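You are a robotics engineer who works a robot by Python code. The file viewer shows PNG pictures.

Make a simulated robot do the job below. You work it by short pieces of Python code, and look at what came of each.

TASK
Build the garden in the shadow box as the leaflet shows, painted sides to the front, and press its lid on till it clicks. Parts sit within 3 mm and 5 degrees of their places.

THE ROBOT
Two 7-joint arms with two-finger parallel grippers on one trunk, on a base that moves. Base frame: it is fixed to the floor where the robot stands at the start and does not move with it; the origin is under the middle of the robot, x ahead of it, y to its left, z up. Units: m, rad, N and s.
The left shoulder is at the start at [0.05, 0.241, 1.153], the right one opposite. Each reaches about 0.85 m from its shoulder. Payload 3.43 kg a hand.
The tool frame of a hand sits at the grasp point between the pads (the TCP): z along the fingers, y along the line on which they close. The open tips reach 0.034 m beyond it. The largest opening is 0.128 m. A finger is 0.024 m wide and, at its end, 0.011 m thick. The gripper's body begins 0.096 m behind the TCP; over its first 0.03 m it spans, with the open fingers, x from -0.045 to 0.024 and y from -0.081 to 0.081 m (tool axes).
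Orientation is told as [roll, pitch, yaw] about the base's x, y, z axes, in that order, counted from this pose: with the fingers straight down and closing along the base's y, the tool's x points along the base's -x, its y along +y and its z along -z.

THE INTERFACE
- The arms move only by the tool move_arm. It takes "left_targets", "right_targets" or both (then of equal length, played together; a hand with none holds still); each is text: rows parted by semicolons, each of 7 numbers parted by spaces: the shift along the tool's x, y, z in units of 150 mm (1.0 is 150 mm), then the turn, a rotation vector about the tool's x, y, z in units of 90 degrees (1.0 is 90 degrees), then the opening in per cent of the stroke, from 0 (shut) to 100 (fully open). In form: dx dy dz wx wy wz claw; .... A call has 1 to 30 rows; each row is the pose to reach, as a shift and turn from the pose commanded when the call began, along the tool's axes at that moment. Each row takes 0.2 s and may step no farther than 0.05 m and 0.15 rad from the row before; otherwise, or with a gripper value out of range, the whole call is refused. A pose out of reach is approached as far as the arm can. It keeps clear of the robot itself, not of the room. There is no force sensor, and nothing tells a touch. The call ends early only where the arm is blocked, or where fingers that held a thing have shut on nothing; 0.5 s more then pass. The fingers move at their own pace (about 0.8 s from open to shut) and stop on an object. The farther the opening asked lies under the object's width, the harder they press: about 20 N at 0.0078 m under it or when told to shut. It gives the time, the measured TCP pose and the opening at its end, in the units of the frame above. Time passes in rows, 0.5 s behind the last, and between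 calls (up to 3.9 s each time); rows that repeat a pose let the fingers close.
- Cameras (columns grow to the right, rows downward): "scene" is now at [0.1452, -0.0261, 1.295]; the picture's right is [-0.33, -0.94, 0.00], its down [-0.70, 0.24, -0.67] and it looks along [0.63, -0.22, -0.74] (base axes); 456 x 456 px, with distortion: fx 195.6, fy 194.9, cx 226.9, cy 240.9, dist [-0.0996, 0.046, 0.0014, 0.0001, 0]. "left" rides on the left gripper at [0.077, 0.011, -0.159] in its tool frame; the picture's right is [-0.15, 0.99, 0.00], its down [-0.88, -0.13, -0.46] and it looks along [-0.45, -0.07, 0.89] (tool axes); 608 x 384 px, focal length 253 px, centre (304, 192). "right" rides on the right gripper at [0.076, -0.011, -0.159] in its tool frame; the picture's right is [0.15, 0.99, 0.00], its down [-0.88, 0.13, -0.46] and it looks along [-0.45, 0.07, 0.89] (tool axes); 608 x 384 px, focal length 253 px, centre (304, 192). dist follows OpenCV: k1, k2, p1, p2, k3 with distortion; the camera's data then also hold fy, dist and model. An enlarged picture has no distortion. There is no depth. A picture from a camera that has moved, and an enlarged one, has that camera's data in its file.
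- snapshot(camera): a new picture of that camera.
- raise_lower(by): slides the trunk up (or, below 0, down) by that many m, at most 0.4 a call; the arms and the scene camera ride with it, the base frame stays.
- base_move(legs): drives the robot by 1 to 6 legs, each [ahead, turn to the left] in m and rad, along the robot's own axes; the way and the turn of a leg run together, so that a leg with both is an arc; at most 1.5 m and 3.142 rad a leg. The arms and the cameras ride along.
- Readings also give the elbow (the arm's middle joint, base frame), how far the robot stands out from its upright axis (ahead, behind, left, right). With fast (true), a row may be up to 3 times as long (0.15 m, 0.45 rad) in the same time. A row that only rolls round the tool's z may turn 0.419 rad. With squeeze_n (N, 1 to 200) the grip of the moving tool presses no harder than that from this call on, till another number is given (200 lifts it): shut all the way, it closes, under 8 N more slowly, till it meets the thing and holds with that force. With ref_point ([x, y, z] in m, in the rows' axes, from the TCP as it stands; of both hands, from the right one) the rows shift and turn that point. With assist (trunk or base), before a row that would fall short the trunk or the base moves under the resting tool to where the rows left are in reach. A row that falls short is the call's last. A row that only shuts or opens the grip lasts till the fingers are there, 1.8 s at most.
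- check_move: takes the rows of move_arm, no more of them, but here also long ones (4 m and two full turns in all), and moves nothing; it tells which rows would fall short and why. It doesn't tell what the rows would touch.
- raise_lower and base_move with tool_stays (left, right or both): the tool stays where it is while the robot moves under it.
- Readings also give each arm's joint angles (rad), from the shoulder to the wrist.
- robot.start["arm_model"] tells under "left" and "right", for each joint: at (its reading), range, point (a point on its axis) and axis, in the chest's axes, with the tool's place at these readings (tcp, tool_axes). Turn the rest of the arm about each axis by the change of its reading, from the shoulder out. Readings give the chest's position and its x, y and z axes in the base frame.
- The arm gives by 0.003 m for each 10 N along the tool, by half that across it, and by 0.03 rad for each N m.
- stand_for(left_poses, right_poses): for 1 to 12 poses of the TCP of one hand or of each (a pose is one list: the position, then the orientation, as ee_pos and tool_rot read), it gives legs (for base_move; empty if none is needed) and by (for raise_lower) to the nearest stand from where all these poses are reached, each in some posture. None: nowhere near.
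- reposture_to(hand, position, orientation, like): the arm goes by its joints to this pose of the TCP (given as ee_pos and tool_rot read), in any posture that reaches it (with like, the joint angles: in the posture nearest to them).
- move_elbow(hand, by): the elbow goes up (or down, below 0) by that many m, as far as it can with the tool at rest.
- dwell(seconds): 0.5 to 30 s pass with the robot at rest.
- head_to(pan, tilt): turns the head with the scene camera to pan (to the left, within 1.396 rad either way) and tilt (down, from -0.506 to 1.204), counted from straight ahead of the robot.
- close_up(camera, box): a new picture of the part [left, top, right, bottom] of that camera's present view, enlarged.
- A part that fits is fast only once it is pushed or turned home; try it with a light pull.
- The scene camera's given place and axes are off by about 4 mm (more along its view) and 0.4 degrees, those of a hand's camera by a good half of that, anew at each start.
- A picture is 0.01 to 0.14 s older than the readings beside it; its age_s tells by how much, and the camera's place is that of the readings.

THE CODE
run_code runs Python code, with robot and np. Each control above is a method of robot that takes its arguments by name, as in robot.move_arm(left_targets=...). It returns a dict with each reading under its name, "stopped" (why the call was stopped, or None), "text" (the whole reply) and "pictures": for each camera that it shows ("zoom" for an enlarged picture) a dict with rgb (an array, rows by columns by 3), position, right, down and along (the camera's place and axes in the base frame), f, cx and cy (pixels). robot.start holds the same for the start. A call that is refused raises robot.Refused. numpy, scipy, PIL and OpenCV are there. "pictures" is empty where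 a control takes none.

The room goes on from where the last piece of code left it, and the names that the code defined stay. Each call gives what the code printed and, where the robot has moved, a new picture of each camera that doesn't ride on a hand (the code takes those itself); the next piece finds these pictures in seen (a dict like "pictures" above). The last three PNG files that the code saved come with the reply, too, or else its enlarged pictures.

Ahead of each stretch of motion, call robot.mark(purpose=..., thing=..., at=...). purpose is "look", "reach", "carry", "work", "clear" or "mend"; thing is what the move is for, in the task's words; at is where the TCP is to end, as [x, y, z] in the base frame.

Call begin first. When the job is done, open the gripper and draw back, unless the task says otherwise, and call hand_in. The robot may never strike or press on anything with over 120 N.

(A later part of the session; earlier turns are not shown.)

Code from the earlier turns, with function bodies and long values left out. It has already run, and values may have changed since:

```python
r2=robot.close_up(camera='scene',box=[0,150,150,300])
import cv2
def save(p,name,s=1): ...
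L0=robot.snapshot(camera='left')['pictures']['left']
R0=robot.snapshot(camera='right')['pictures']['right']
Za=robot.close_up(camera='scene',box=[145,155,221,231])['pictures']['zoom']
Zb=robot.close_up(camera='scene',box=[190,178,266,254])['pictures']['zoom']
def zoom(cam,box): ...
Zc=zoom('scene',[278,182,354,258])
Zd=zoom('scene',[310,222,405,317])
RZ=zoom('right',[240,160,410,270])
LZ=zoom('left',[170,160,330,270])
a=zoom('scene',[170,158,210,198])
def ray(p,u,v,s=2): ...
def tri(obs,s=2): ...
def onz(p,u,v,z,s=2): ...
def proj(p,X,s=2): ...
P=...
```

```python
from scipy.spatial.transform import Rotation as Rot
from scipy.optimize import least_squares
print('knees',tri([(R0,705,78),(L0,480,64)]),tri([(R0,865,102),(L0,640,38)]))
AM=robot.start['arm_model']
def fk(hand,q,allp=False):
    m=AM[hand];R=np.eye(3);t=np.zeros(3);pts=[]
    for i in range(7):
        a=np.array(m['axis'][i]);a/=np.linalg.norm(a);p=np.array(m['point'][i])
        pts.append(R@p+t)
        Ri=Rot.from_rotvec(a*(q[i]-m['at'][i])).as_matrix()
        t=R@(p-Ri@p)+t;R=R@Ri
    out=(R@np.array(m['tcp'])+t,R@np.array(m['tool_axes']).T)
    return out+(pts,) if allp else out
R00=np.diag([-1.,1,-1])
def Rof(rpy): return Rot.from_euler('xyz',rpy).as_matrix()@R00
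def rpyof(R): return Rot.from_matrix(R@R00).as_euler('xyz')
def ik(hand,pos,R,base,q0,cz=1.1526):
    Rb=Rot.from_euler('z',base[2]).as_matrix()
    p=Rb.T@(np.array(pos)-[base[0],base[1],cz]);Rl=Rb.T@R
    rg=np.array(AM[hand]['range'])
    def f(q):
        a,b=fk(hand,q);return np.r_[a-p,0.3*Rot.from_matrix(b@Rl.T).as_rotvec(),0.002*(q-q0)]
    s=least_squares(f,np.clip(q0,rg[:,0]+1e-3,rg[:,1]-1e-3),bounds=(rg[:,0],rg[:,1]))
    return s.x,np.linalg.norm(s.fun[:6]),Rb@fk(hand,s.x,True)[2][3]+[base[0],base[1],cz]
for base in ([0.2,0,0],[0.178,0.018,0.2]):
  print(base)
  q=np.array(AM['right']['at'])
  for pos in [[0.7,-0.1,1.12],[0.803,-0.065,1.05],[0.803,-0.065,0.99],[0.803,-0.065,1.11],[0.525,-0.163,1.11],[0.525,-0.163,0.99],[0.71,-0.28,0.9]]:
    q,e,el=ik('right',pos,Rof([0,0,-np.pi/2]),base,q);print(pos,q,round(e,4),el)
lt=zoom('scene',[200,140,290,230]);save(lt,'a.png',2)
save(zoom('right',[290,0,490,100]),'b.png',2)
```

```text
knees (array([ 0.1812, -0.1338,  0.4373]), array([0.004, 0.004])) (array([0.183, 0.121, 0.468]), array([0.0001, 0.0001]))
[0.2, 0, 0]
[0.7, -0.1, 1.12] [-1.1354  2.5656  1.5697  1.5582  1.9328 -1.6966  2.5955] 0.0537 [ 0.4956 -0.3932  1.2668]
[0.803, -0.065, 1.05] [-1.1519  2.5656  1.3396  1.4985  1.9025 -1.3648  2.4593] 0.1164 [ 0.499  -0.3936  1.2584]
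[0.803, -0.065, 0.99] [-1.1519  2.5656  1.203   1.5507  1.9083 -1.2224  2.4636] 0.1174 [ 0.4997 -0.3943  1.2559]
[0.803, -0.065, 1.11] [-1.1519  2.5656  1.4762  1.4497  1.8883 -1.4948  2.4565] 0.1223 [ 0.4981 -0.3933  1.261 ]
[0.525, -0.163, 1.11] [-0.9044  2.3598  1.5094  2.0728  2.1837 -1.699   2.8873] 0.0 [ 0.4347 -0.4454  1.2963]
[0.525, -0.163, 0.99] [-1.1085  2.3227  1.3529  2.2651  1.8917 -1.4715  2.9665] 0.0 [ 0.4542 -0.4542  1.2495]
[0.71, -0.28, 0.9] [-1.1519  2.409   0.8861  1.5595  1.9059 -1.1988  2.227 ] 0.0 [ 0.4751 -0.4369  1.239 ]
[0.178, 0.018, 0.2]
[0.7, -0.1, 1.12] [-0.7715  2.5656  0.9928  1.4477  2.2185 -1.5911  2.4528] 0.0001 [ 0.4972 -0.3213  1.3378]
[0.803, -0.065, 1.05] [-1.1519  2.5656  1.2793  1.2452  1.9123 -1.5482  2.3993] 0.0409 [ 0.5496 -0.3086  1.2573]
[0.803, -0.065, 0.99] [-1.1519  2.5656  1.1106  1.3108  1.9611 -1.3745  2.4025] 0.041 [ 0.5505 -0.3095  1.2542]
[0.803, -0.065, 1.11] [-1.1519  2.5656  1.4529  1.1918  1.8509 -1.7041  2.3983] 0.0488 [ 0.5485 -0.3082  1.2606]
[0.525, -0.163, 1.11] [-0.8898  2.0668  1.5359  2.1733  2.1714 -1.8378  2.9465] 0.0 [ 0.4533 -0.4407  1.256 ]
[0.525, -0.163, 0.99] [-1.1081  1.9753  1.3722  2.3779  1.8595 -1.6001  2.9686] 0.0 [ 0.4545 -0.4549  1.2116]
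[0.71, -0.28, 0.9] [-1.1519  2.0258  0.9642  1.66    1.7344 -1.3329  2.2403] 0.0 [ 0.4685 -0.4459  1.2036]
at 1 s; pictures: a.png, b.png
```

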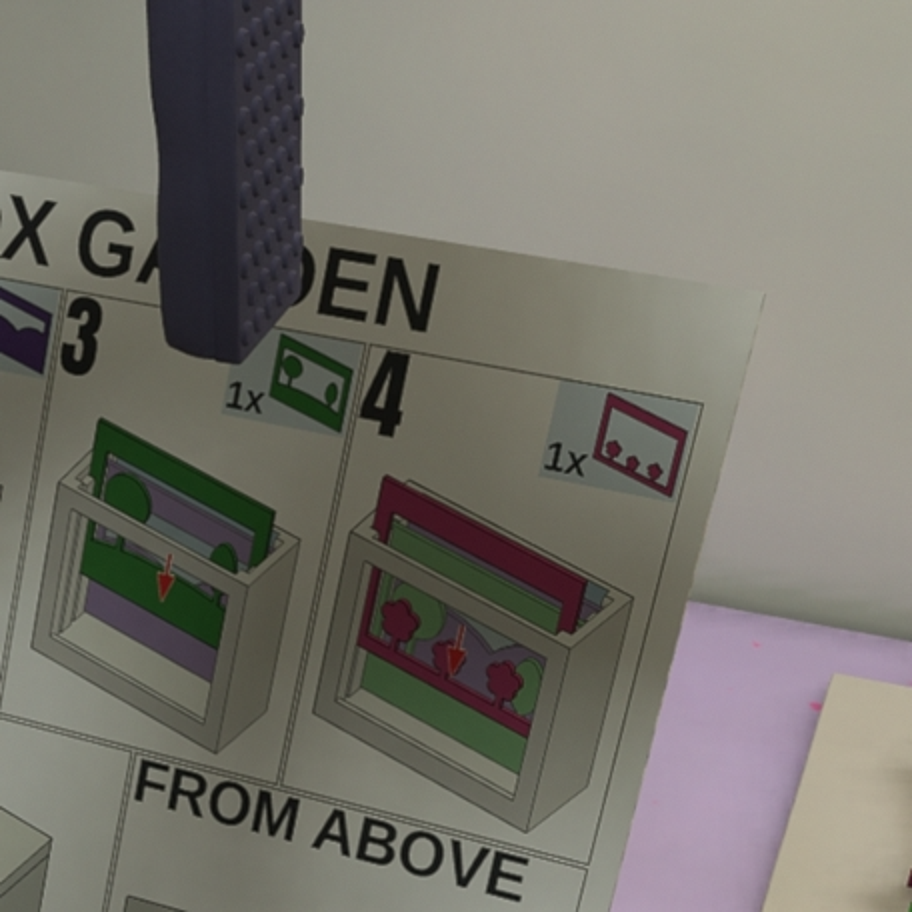

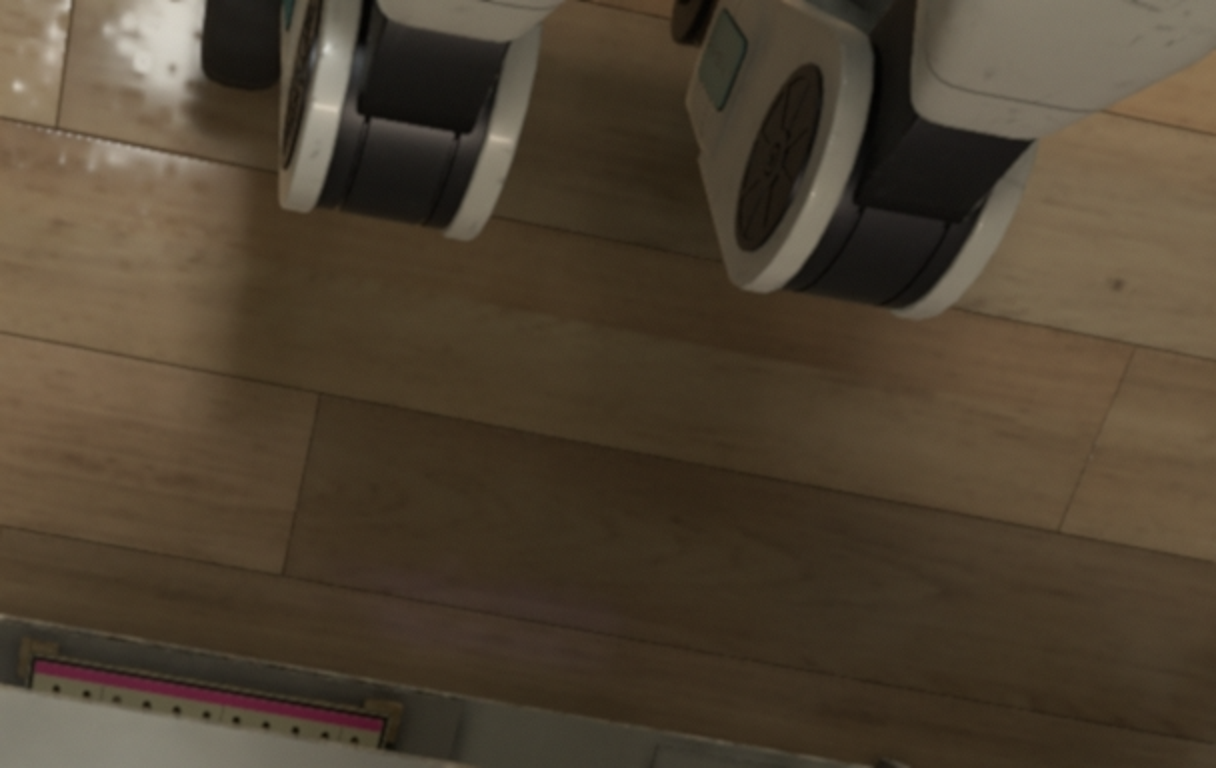

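```python
def arcs(legs):
    x=y=h=0
    for L,t in legs:
        if abs(t)<1e-6: dx,dy=L,0
        else: dx,dy=L*np.sin(t)/t,L*(1-np.cos(t))/t
        x+=dx*np.cos(h)-dy*np.sin(h);y+=dx*np.sin(h)+dy*np.cos(h);h+=t
    return np.array([x,y,h])
for legs in ([[0.17,-0.6]],[[0.17,-0.75]],[[0.03,-0.6],[0.165,0]]):
  base=arcs(legs);print(legs,base,'knee x',base[0]+0.185*np.cos(base[2])-0.17*np.sin(base[2]))
  for yaw in (np.pi/2,):
    q=np.array(AM['left']['at']);q[6]=0
    for pos in [[0.7,-0.1,1.12],[0.803,-0.065,1.05],[0.803,-0.065,0.99],[0.803,-0.065,1.11],[0.525,-0.163,1.115],[0.525,-0.163,0.99],[0.71,-0.28,0.9],[0.71,-0.28,1.03]]:
      q,e,el=ik('left',pos,Rof([0,0,yaw]),base,q);print(pos,q,round(e,4),el)
print(tri([(lt,766,293),(r2['pictures']['zoom'],2*350,2*24)]))
```

```text
[[0.17, -0.6]] [ 0.16   -0.0495 -0.6   ] knee x 0.4086583433640399
[0.7, -0.1, 1.12] [ 1.969   0.7879 -1.4985  1.5131 -1.2961  1.9347 -0.1844] 0.0 [0.6302 0.1703 1.2442]
[0.803, -0.065, 1.05] [ 1.8459  0.823  -1.5861  1.2445 -1.4513  1.8069 -0.5366] 0.0 [0.6372 0.1751 1.2136]
[0.803, -0.065, 0.99] [ 1.747   0.8633 -1.615   1.3171 -1.4822  1.6864 -0.5144] 0.0 [0.6393 0.1845 1.1897]
[0.803, -0.065, 1.11] [ 1.9456  0.7566 -1.568   1.1237 -1.4315  1.922  -0.5786] 0.0 [0.633  0.1593 1.2402]
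[0.525, -0.163, 1.115] [ 2.0919  0.5819 -1.5226  1.8708 -1.0489  1.7498  0.3767] 0.0 [0.617  0.1163 1.2879]
[0.525, -0.163, 0.99] [ 1.8906  0.6235 -1.671   2.0595 -1.3007  1.5283  0.4463] 0.0 [0.6373 0.1159 1.2335]
[0.71, -0.28, 0.9] [ 1.6416  0.284  -1.7731  1.0506 -1.4201  1.4471 -0.2205] 0.0001 [0.6256 0.0066 1.1701]
[0.71, -0.28, 1.03] [ 1.8382  0.2518 -1.6956  0.9624 -1.3258  1.6722 -0.264 ] 0.0 [0.6136 0.0027 1.2309]
[[0.17, -0.75]] [ 0.1545 -0.0608 -0.75  ] knee x 0.40574581555091277
[0.7, -0.1, 1.12] [ 1.9973  1.0502 -1.478   1.6682 -1.2942  2.0038 -0.1315] 0.0 [0.6456 0.1652 1.2252]
[0.803, -0.065, 1.05] [ 1.874   1.1107 -1.5715  1.4154 -1.477   1.8588 -0.5026] 0.0 [0.6473 0.1771 1.1991]
[0.803, -0.065, 0.99] [ 1.7717  1.1557 -1.6128  1.4839 -1.502   1.7191 -0.4893] 0.0 [0.6462 0.1874 1.1804]
[0.803, -0.065, 1.11] [ 1.9819  1.0393 -1.5493  1.3039 -1.4619  1.9874 -0.5309] 0.0 [0.6475 0.1609 1.2227]
[0.525, -0.163, 1.115] [ 2.1312  0.8093 -1.5257  2.0225 -1.0152  1.7927  0.4648] 0.0 [0.6402 0.1042 1.2748]
[0.525, -0.163, 0.99] [ 1.9153  0.8707 -1.6784  2.2222 -1.2999  1.5626  0.5175] 0.0 [0.6569 0.1073 1.2232]
[0.71, -0.28, 0.9] [ 1.6687  0.5905 -1.7882  1.3187 -1.4504  1.4341 -0.1097] 0.0 [0.6578 0.0136 1.1746]
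[0.71, -0.28, 1.03] [ 1.8707  0.5626 -1.7091  1.2447 -1.3385  1.674  -0.1443] 0.0 [0.648  0.0121 1.2306]
[[0.03, -0.6], [0.165, 0]] [ 0.1644 -0.1019 -0.6   ] knee x 0.4130888093652952
[0.7, -0.1, 1.12] [ 1.9794  0.9437 -1.473   1.6407 -1.2827  1.9742 -0.2026] 0.0 [0.6263 0.1643 1.2331]
[0.803, -0.065, 1.05] [ 1.8527  0.9758 -1.5667  1.3657 -1.4618  1.835  -0.5661] 0.0 [0.6313 0.1684 1.2056]
[0.803, -0.065, 0.99] [ 1.7514  1.0177 -1.6016  1.4352 -1.493   1.7053 -0.5496] 0.0 [0.6309 0.178  1.1843]
[0.803, -0.065, 1.11] [ 1.9568  0.9085 -1.5458  1.2521 -1.4413  1.9566 -0.5989] 0.0 [0.6306 0.1527 1.2308]
[0.525, -0.163, 1.115] [ 2.1329  0.7405 -1.5121  2.0294 -0.9957  1.7641  0.388 ] 0.0 [0.6203 0.114  1.2828]
[0.525, -0.163, 0.99] [ 1.9184  0.7895 -1.6714  2.2297 -1.2876  1.5395  0.4526] 0.0 [0.6391 0.1152 1.2299]
[0.71, -0.28, 0.9] [ 1.6692  0.4739 -1.7878  1.3138 -1.4412  1.4276 -0.1498] 0.0 [0.6461 0.0111 1.1763]
[0.71, -0.28, 1.03] [ 1.8678  0.4498 -1.6995  1.2396 -1.319   1.6599 -0.1871] 0.0 [0.6356 0.0096 1.2344]
(array([0.6778, 0.0797, 1.0916]), array([0.0018, 0.0018]))
at 1 s; pictures: none, as the robot has not moved
```

```python
robot.mark(purpose='reach',thing='purple hills panel',at=[0.803,-0.065,1.04])
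r=robot.raise_lower(by=0.065);print(r['stopped'])
r=robot.base_move(legs=[[0.172,-0.66]]);print(r['stopped'])
r=robot.head_to(pan=0.50,tilt=0.85);print(r['text'])
st=r
```

```text
None
None
time_s: 6.2
left_ee_pos: [0.4812, -0.2439, 1.2929]
left_tool_rot: [-0.003, 0.0, -0.657]
left_finger_gap: 0.128
left_joint angles: [2.164, 0.274, -1.314, 1.435, -1.005, 2.011, -1.775]
left_elbow: [0.5812, 0.0054, 1.3914]
right_ee_pos: [0.2717, -0.4808, 1.295]
right_tool_rot: [0.0, 0.0, -0.66]
right_finger_gap: 0.1279
right_joint angles: [-0.229, 2.405, 0.81, 1.688, 2.456, -1.803, 0.679]
right_elbow: [-0.0181, -0.4737, 1.4496]
trunk travel left (down, up): [-0.388, 0.013]
robot x, y, heading: [0.1582, -0.0551, -0.659]
stands out: [0.415, 0.28, 0.373, 0.514]
chest position: [0.1574, -0.0542, 1.2158]
chest axes: [[0.7905, -0.6125, 0.0], [0.6125, 0.7905, 0.0], [0.0, 0.0, 1.0]]
head pan, tilt: [0.497, 0.852]
at 6 s; pictures: scene
```

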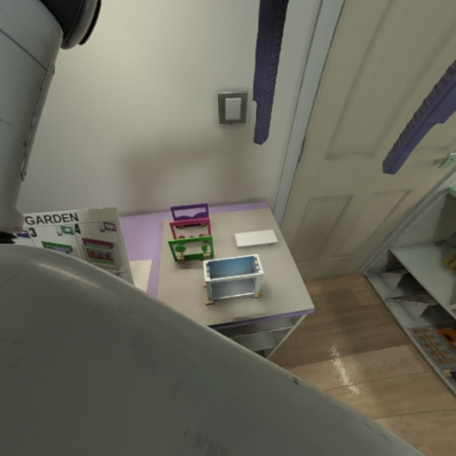

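```python
def zoom(cam,box):
    r=robot.close_up(camera=cam,box=[float(b) for b in box]);p=r['pictures']['zoom'];p['cam']=cam;return p
def snap(cam):
    p=robot.snapshot(camera=cam)['pictures'][cam];p['cam']=cam;return p
def projfull(p,X):
    d=np.array(X)-p['position'];z=d@p['along'];x=d@p['right']/z;y=d@p['down']/z
    if 'dist' in p:
        k1,k2,p1,p2,k3=p['dist'];r2=x*x+y*y;k=1+k1*r2+k2*r2*r2
        x,y=x*k+2*p1*x*y+p2*(r2+2*x*x),y*k+p1*(r2+2*y*y)+2*p2*x*y
    return np.array([p['cx']+p['f']*x,p['cy']+p.get('fy',p['f'])*y])
def look(cam,X,mag=6):
    p=snap(cam);u,v=projfull(p,X);H,W=p['rgb'].shape[:2];w,h=W/mag/2,H/mag/2
    u=np.clip(u,w,W-w);v=np.clip(v,h,H-h)
    return zoom(cam,[round(u-w),round(v-h),round(u+w),round(v+h)])
A1=look('scene',[0.535,-0.163,0.93]);A2=look('scene',[0.72,-0.065,0.925]);A3=look('left',[0.545,-0.163,0.95],4)
print(robot.close_up(camera='scene',box=[0,0,100,100]).keys())
save(A1,'a.png',2);save(A2,'b.png',2);save(A3,'c.png',2)
```

```text
dict_keys(['stopped', 'text', '4.44 times; it has an f, cx and cy of its own', 'pictures'])
at 6 s; pictures: a.png, b.png, c.png
```

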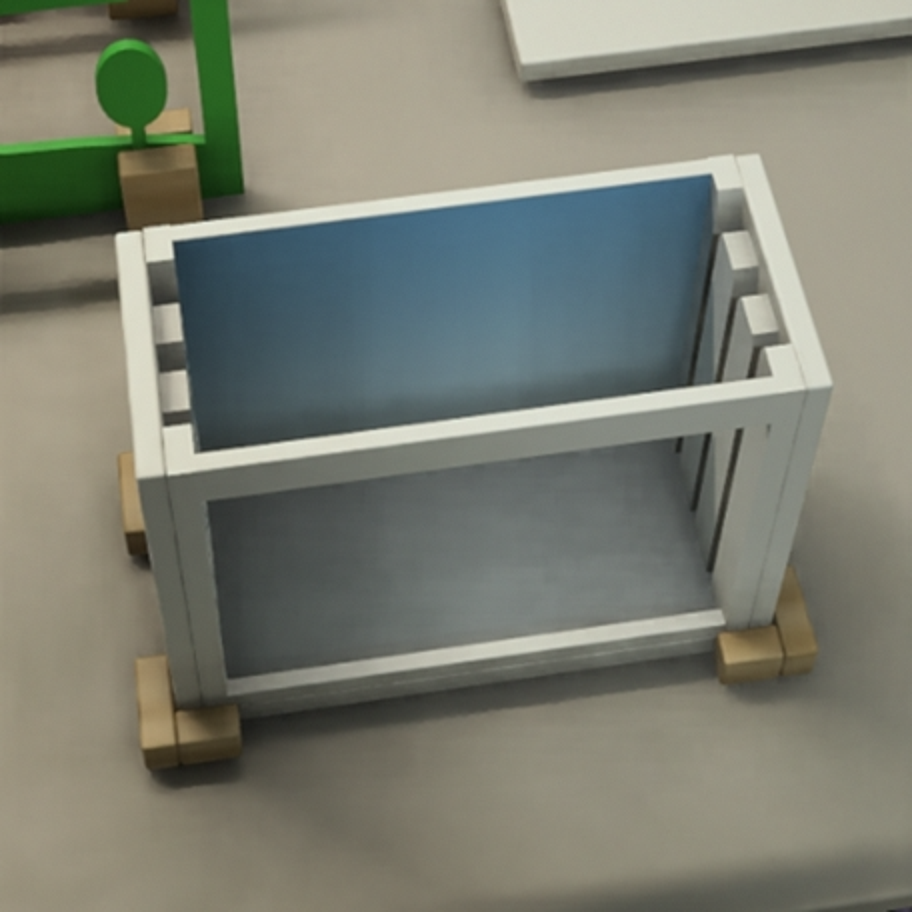

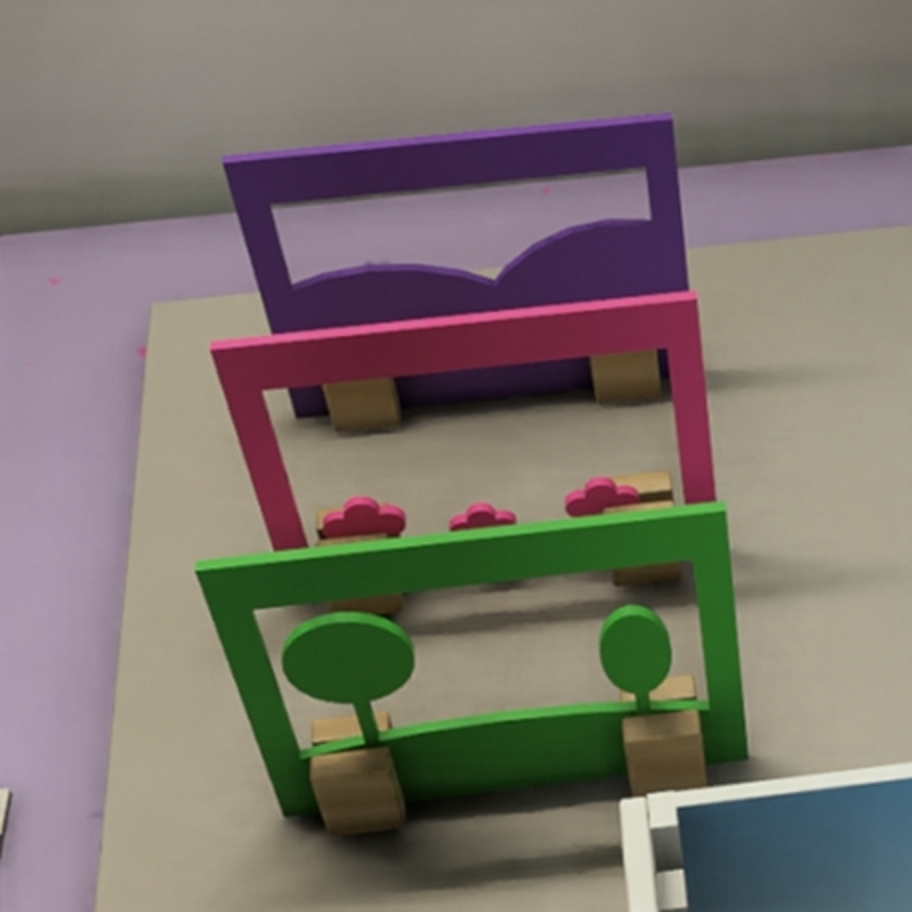

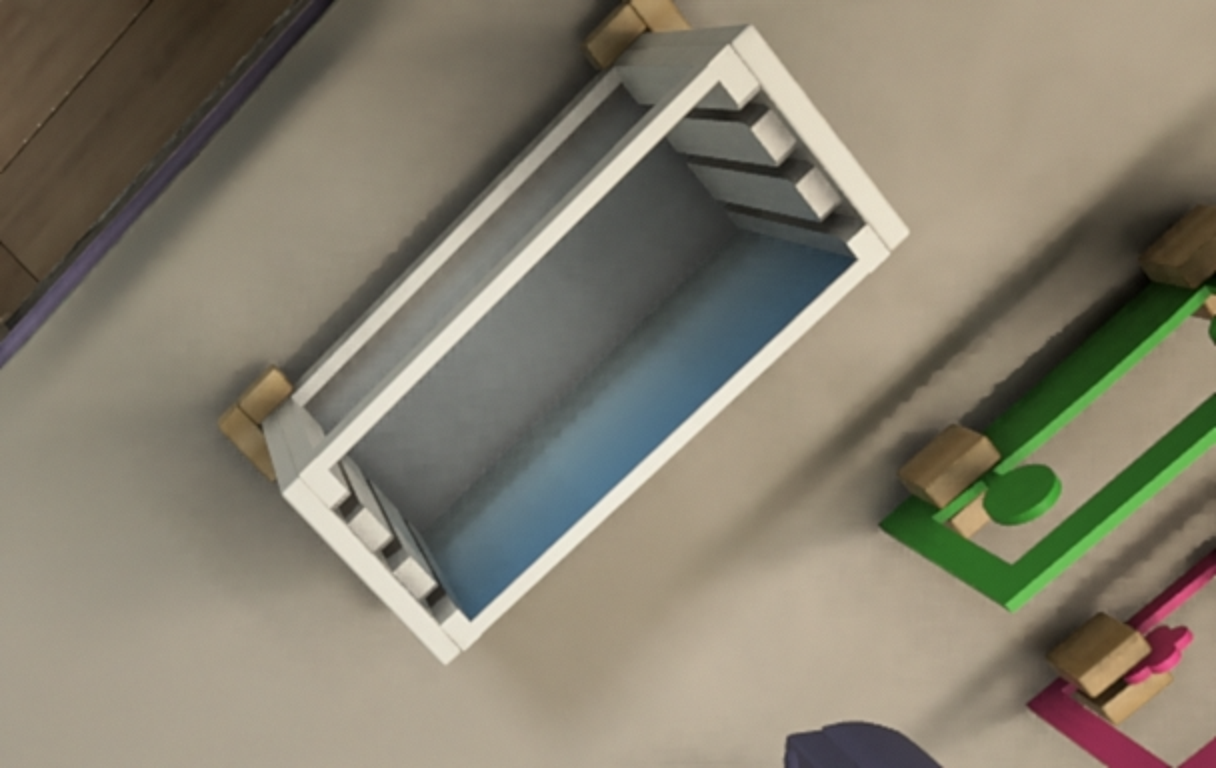

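```python
A4=look('scene',[0.71,-0.28,0.87]);A5=look('right',[0.545,-0.163,0.93],4);A6=snap('left')
save(A4,'a.png',2);save(A5,'b.png',2);save(A6,'c.png',2)
```

```text
at 6 s; pictures: a.png, b.png, c.png
```

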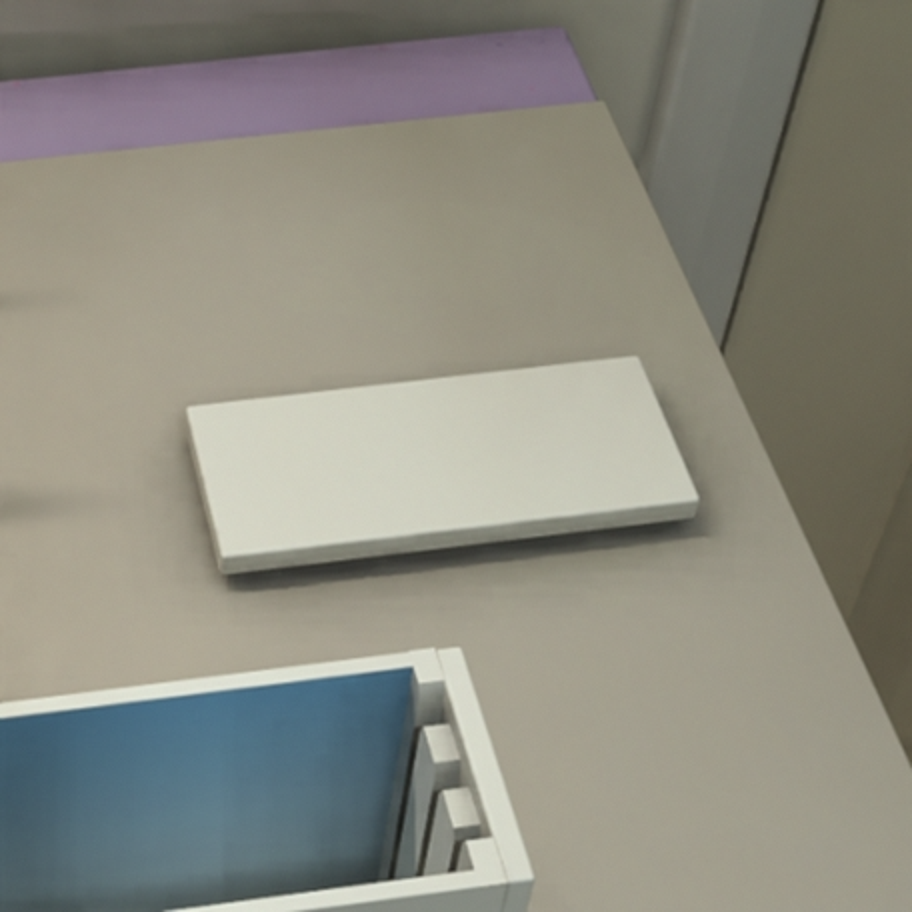

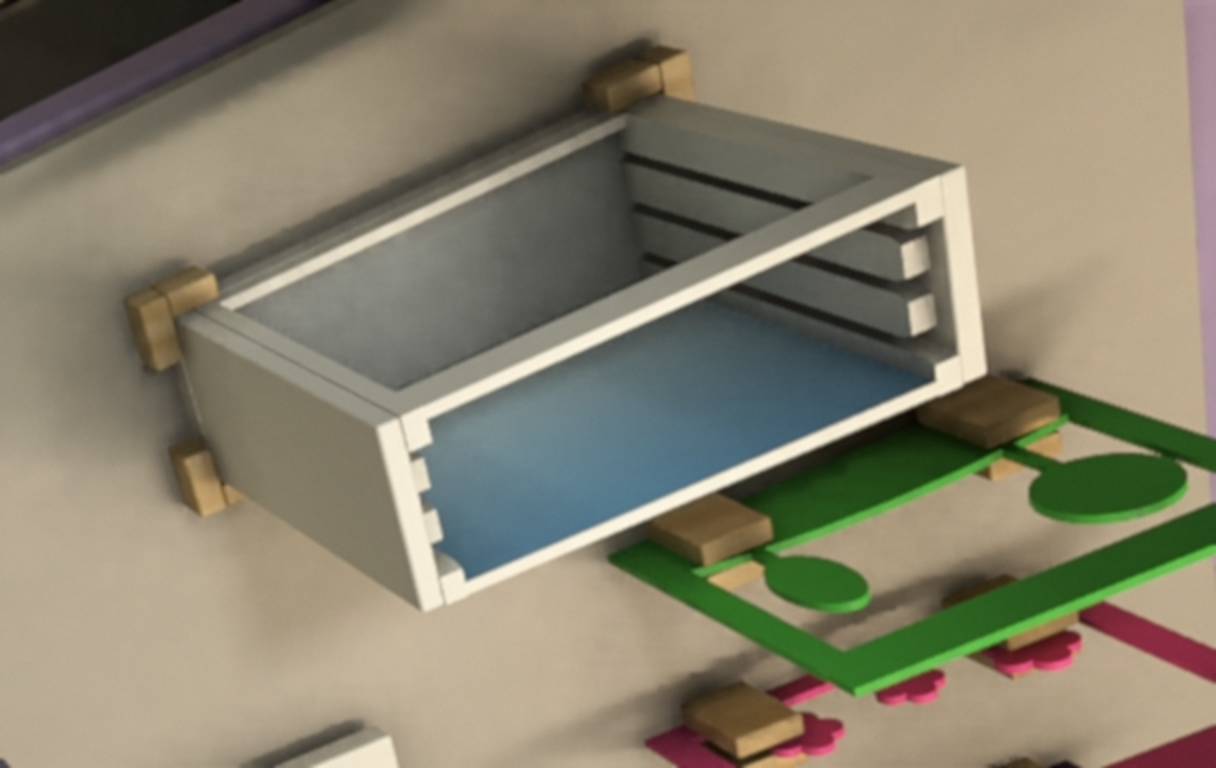

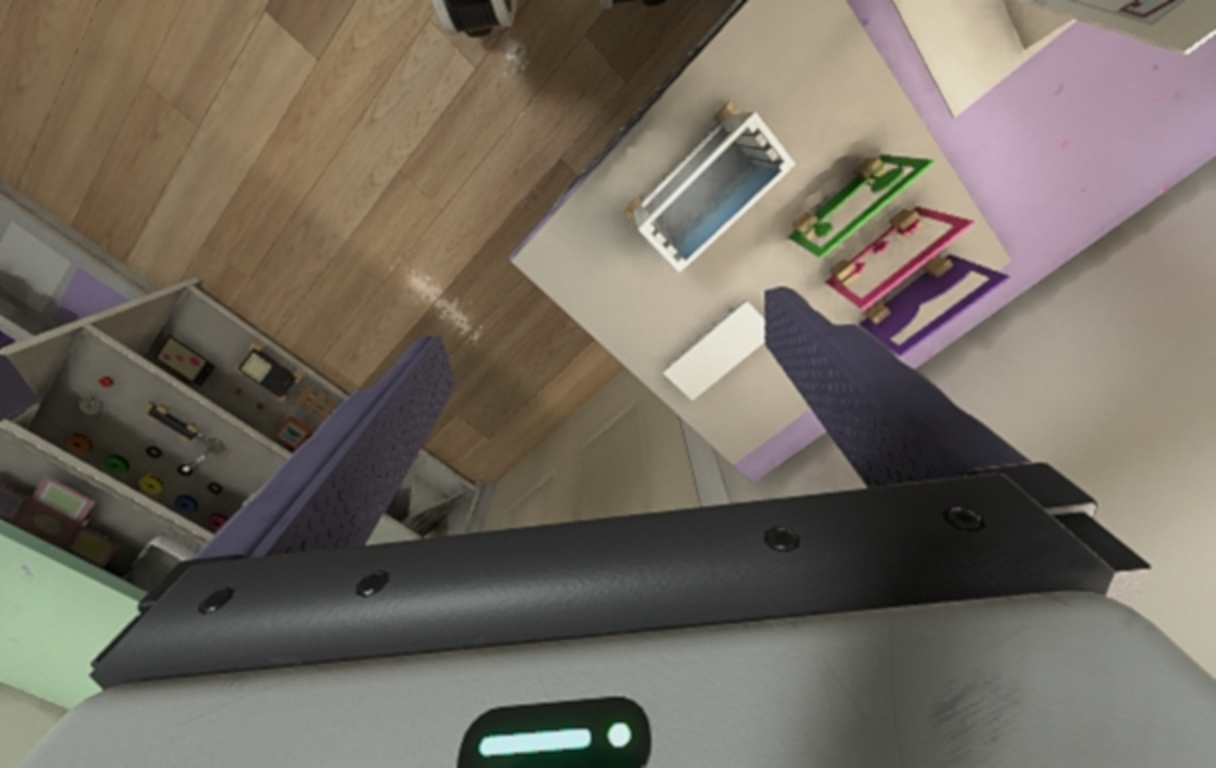

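```python
A7=look('left',[0.725,-0.065,0.93],3.4);A8=look('left',[0.71,-0.28,0.87],5);A9=look('right',[0.71,-0.065,0.94],4)
save(A7,'a.png',2);save(A8,'b.png',2);save(A9,'c.png',2)
```

```text
at 6 s; pictures: a.png, b.png, c.png
```

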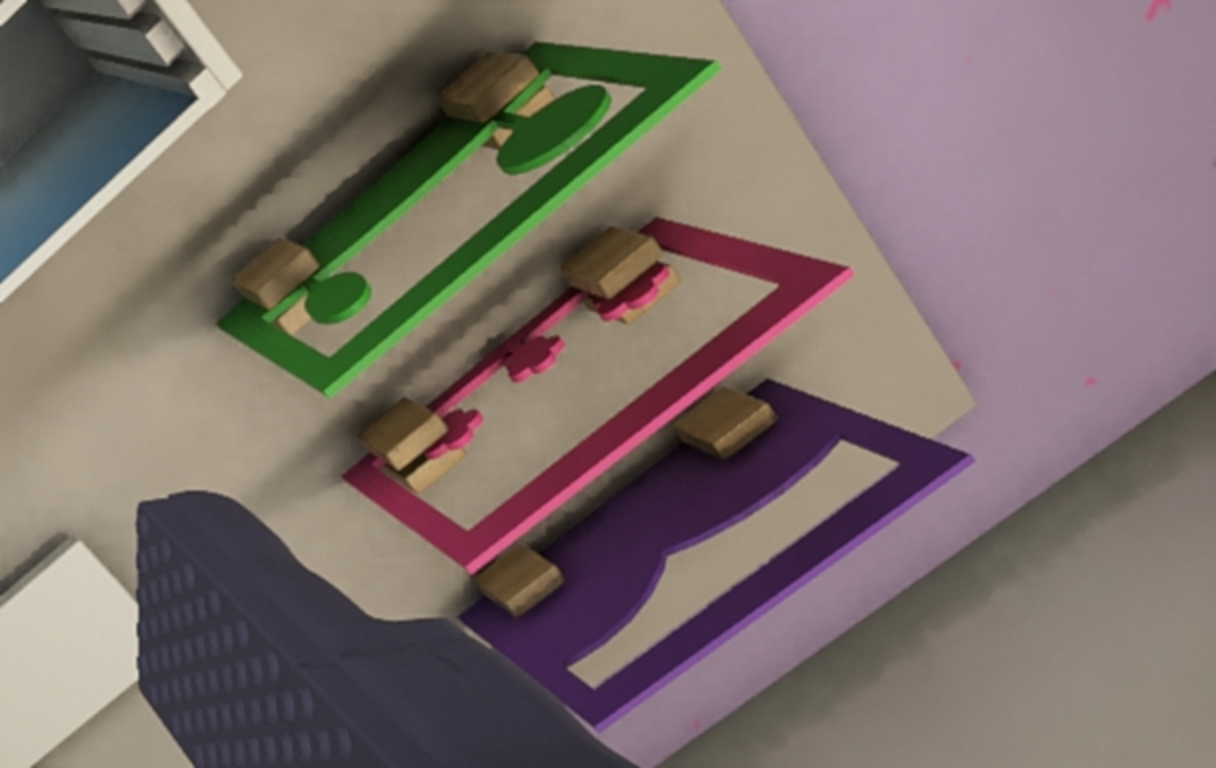

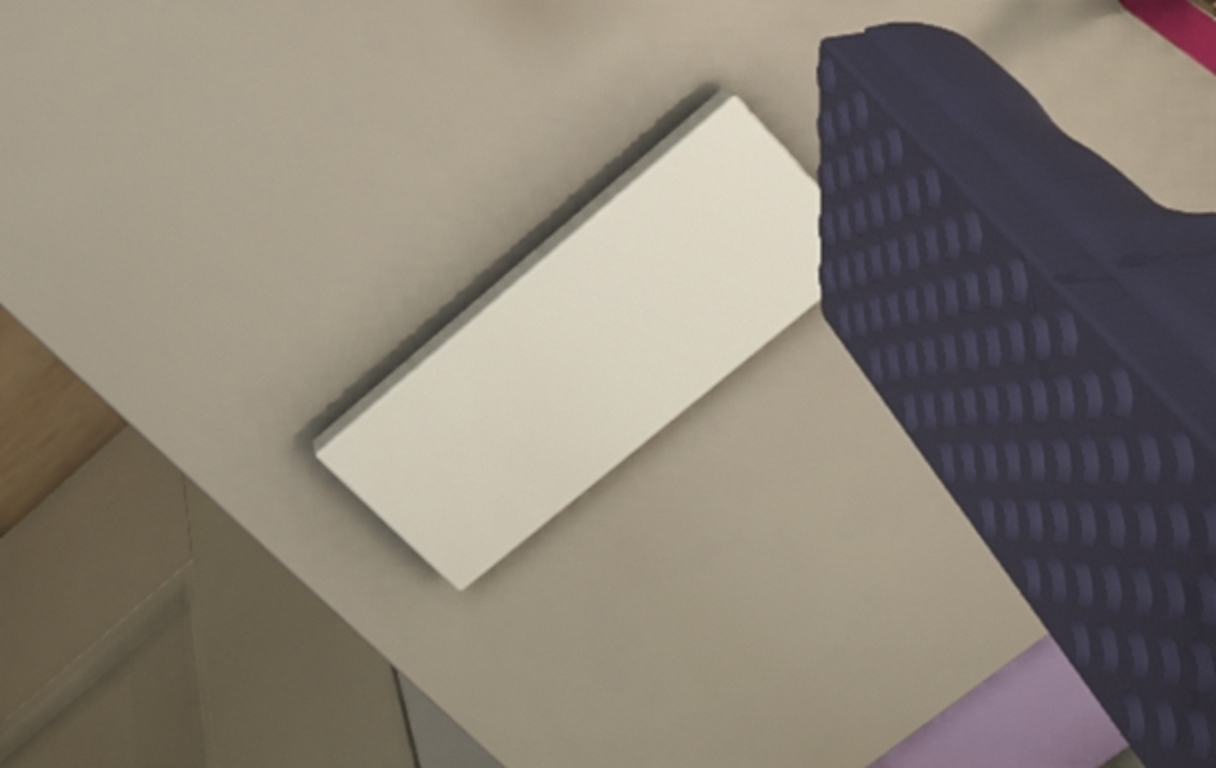

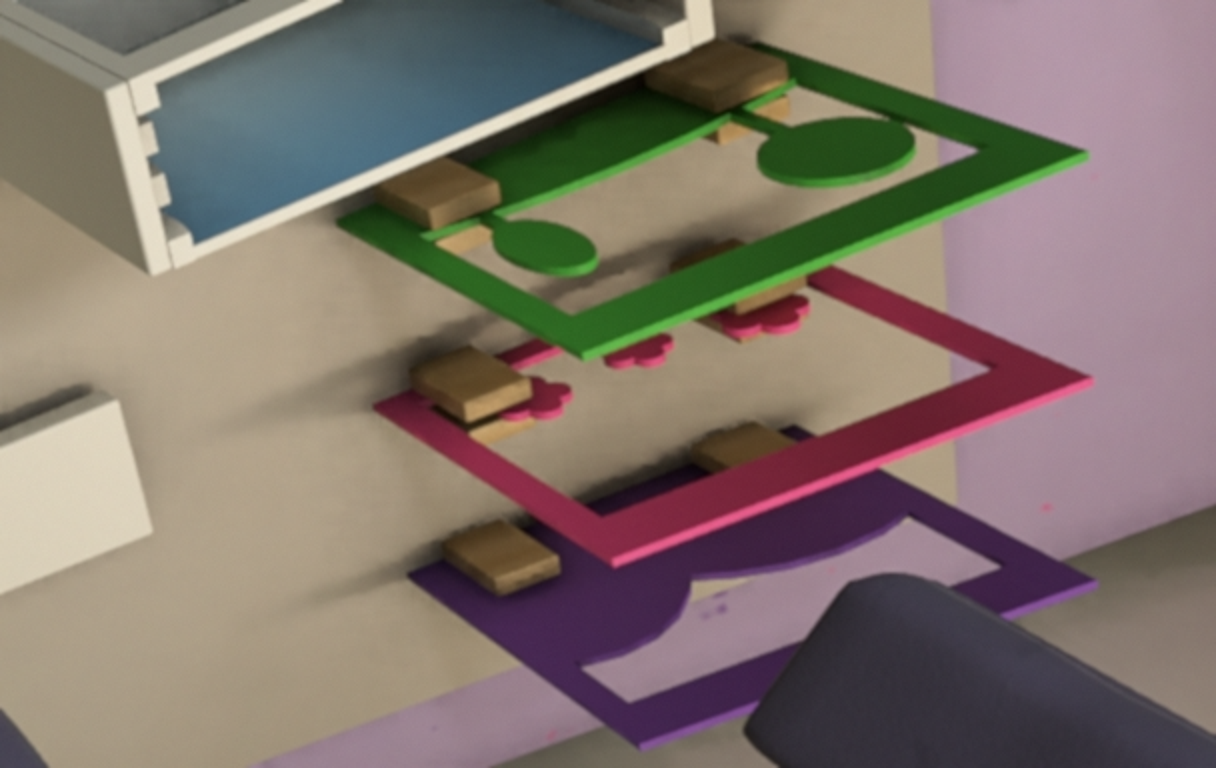

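```python
for p,c,g in [(Za,'scene','s0'),(Zb,'scene','s0'),(Zc,'scene','s1'),(Zd,'scene','s1'),(RZ,'right','r0'),(LZ,'left','l0'),(A1,'scene','s2'),(A2,'scene','s2'),(A4,'scene','s2'),(A3,'left','l2'),(A7,'left','l2'),(A8,'left','l2'),(A5,'right','r2'),(A9,'right','r2')]:
    p['cam']=c;p['g']=g
V={};PR={}
def addp(k,v,s):
    V[k]=np.array(v,float).reshape(-1);PR[k]=(V[k].copy(),np.ones_like(V[k])*np.array(s,float))
addp('m_scene',np.zeros(6),[.003,.003,.005,.005,.005,.005])
for c in('left','right'): addp('m_'+c,np.zeros(6),[.0018,.0018,.003,.003,.003,.003])
def addg(g):
    if 'g_'+g not in V: addp('g_'+g,np.zeros(6),[.0005]*3+[.002]*3)
for g in['s0','s1','s2','r0','l0','l2','r2']: addg(g)
addp('tz',[0.865],1);addp('box',[0.538,-0.163,0],1);addp('bd',[0.056,0.135,0.108],1)
addp('pd',[0.003,0.122,0.1],1)
for k,x in(('g',0.654),('p',0.728),('u',0.802)): addp('pan'+k,[x,-0.065,0,0],[1,1,1,0.02])
addp('lid',[0.71,-0.28,0,0.012],1);addp('ld',[0.056,0.135,0.007],[1,1,0.005])
def rv(v): return cv2.Rodrigues(np.array(v,float))[0]
def camfix(p,V):
    R=np.array([p['right'],p['down'],p['along']]).T;m=V['m_'+p['cam']];g=V.get('g_'+p.get('g','?'),np.zeros(6))
    return np.array(p['position'])+R@m[:3]+g[:3], rv(g[3:])@R@rv(m[3:])
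def fixed(p):
    o,R=camfix(p,V);q=dict(p);q.update(position=o,right=R[:,0],down=R[:,1],along=R[:,2]);return q
def pj(p,X,V):
    o,R=camfix(p,V);c=(np.array(X)-o)@R
    return np.stack([p['cx']+p['f']*c[...,0]/c[...,2],p['cy']+p['f']*c[...,1]/c[...,2]],-1)
def boxT(V,l,key='box'): # local: origin at top centre
    b=V[key];return np.array([b[0],b[1],V['tz'][0]+V['bd'][2]])+np.array(l)@rv([0,0,b[2]]).T
def boxc(sx,sy,sz=0,key='box'): return lambda V: boxT(V,[sx*V['bd'][0]/2,sy*V['bd'][1]/2,-sz*V['bd'][2]],key)
def panT(V,k,l):
    b=V['pan'+k];return np.array([b[0],b[1],V['tz'][0]])+np.array(l)@(rv([0,0,b[2]])@rv([0,b[3],0])).T
def panc(k,sx,sy,sz): return lambda V: panT(V,k,[sx*V['pd'][0]/2,sy*V['pd'][1]/2,sz*V['pd'][2]])
def lidc(sx,sy,sz=0): return lambda V: np.array([V['lid'][0],V['lid'][1],V['tz'][0]+V['lid'][3]])+rv([0,0,V['lid'][2]])@[sx*V['ld'][0]/2,sy*V['ld'][1]/2,-sz*V['ld'][2]]
F={'FL':boxc(-1,1),'FR':boxc(-1,-1),'BR':boxc(1,-1),'BL':boxc(1,1),'lidFL':lidc(-1,1),'lidFR':lidc(-1,-1),'lidBL':lidc(1,1),'lidBR':lidc(1,-1)}
for k in 'gpu':
    for s,sy in(('L',1),('R',-1)):
        F[k+s]=panc(k,1,sy,1);F[k+s+'f']=panc(k,-1,sy,1);F[k+s+'b']=panc(k,-1,sy,0)
OB=[]
def ob(p,sig=0.7,**kw):
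    for k,(u,v) in kw.items(): OB.append((p,F[k],np.array([u,v])/2,sig,k))
for k,o in P.items():
    if k in F:
        for p,u,v in o: ob(p,1.0,**{k:(u,v)})
ob(A1,FL=(138,478),FR=(831,385),BR=(758,154),BL=(116,234))
ob(A3,FL=(750,25),FR=(282,492),BR=(448,664),BL=(909,233))
ob(A5,FL=(963,166),FR=(376,427),BR=(424,611),BL=(987,373))
ob(A4,BR=(460,647),FR=(533,878),lidBL=(187,407),lidBR=(637,356),lidFR=(699,498),lidFL=(223,558))
ob(A8,lidFL=(736,95),lidFR=(316,456),lidBR=(461,590))
ob(A2,uLf=(223,163),uL=(223,157),uRf=(673,120),uR=(671,113),pLf=(211,351),pL=(212,342),pRf=(697,299),pR=(695,291),gLf=(196,572),gL=(197,562),gRf=(725,512),gR=(723,503),gLb=(285,816),gRb=(748,757),uLb=(296,417))
ob(A7,BL=(242,76),gLf=(714,60),gL=(720,67),gRf=(323,389),gR=(329,397),gLb=(535,42),gRb=(217,323),pLf=(848,267),pL=(854,273),pRf=(465,567),pR=(471,574),pLb=(657,218),pRb=(342,476),uLf=(969,454),uL=(974,460),uRf=(595,723),uR=(600,729),uLb=(768,379))
ob(A9,FR=(104,92),BR=(153,276),lidFL=(119,401),lidBL=(152,531),gLf=(1085,151),gL=(1089,157),gRf=(582,351),gR=(585,359),gRb=(336,221),gLb=(757,43),pLf=(1091,376),pRf=(612,559),pRb=(372,406),uLf=(1096,579),uRf=(640,745),uRb=(406,575),uLb=(795,426))
ED=[] # (pic, fA, fB, pts Nx2, sigma, name)
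def resid(V,OB,ED):
    r=[(pj(p,f(V),V)-uv)/s for p,f,uv,s,k in OB]
    for p,fa,fb,pts,s,k in ED:
        a,b=pj(p,[fa(V),fb(V)],V);d=(b-a)/np.linalg.norm(b-a);r.append((pts-a)@[-d[1],d[0]]/s)
    return r
def solve(keys=None,obs=None,eds=None,verbose=True):
    keys=list(V) if keys is None else keys;obs=OB if obs is None else obs;eds=ED if eds is None else eds
    ix=np.cumsum([0]+[len(V[k]) for k in keys])
    def un(x):
        W=dict(V)
        for i,k in enumerate(keys): W[k]=x[ix[i]:ix[i+1]]
        return W
    def f(x):
        W=un(x);r=np.concatenate(resid(W,obs,eds));r=np.sign(r)*np.sqrt(8*(np.sqrt(1+r*r/4)-1))
        return np.concatenate([r]+[(W[k]-PR[k][0])/PR[k][1] for k in keys])
    x=np.concatenate([V[k] for k in keys])
    s=least_squares(f,x,x_scale=1e-3,method='trf',max_nfev=25,diff_step=None)
    V.update(un(s.x));C=np.sqrt(np.diag(np.linalg.inv(s.jac.T@s.jac)))
    if verbose:
        print('rms',np.sqrt(np.mean(s.fun**2)))
        for i,k in enumerate(keys): print(k,V[k],'+-',C[ix[i]:ix[i+1]])
import time;t=time.time();solve();print(time.time()-t)
for o,r in zip(OB,resid(V,OB,[])):
    if np.abs(r).max()>1.8: print(o[0]['g'],o[4],r)
FA=zoom('left',[170,150,271,214]);FB=zoom('left',[345,130,446,194])
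save(FA,'a.png',2);save(FB,'b.png',2)
```

```text
rms 0.4656343583177168
m_scene [-0.0004  0.0052 -0.0022 -0.0034  0.001   0.0081] +- [0.0011 0.0013 0.0017 0.0018 0.0019 0.0019]
m_left [ 0.0008 -0.0003 -0.0004 -0.0001  0.0001  0.0018] +- [0.0012 0.0012 0.0018 0.0019 0.0019 0.002 ]
m_right [ 0.0018  0.0017 -0.0013  0.0022  0.001   0.0004] +- [0.0011 0.0012 0.0018 0.0018 0.0018 0.002 ]
g_s0 [ 0.0001 -0.0001  0.0001 -0.0002  0.0002 -0.0001] +- [0.0005 0.0005 0.0005 0.0014 0.0013 0.0013]
g_s1 [-0.0001  0.0001 -0.      0.0007  0.0004 -0.0005] +- [0.0005 0.0005 0.0005 0.0014 0.0013 0.0013]
g_s2 [-0.0001 -0.     -0.0002  0.0002  0.0002 -0.0004] +- [0.0004 0.0004 0.0004 0.0013 0.0013 0.0013]
g_r0 [-0.0001 -0.0001 -0.0001 -0.0011  0.001  -0.0005] +- [0.0005 0.0005 0.0005 0.0016 0.0016 0.0016]
g_l0 [-0.0001  0.     -0.0001 -0.0006  0.0007  0.0002] +- [0.0005 0.0005 0.0005 0.0016 0.0015 0.0017]
g_l2 [ 0.0001 -0.      0.0001  0.0002 -0.0013 -0.0009] +- [0.0005 0.0005 0.0005 0.0015 0.0016 0.0016]
g_r2 [ 0.0003  0.0001  0.0002  0.0012 -0.0008  0.0005] +- [0.0005 0.0005 0.0005 0.0015 0.0015 0.0015]
tz [0.8547] +- [0.0029]
box [ 0.5366 -0.1638 -0.0192] +- [0.0019 0.0012 0.0022]
bd [0.0572 0.1357 0.1131] +- [0.0003 0.0005 0.0007]
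pd [0.0029 0.1234 0.0994] +- [0.0002 0.0005 0.0005]
pang [ 0.6586 -0.0664 -0.0195 -0.0084] +- [0.0025 0.0014 0.0026 0.0037]
panp [ 0.7336 -0.068  -0.0161 -0.0058] +- [0.0028 0.0015 0.0031 0.0047]
panu [ 0.8086 -0.0693 -0.0195 -0.0099] +- [0.0031 0.0016 0.0034 0.0049]
lid [ 0.7042 -0.2769 -0.0172  0.0125] +- [0.0027 0.0015 0.0028 0.0006]
ld [0.0567 0.136  0.007 ] +- [0.0004 0.0006 0.005 ]
5.355147123336792
at 6 s; pictures: a.png, b.png
```

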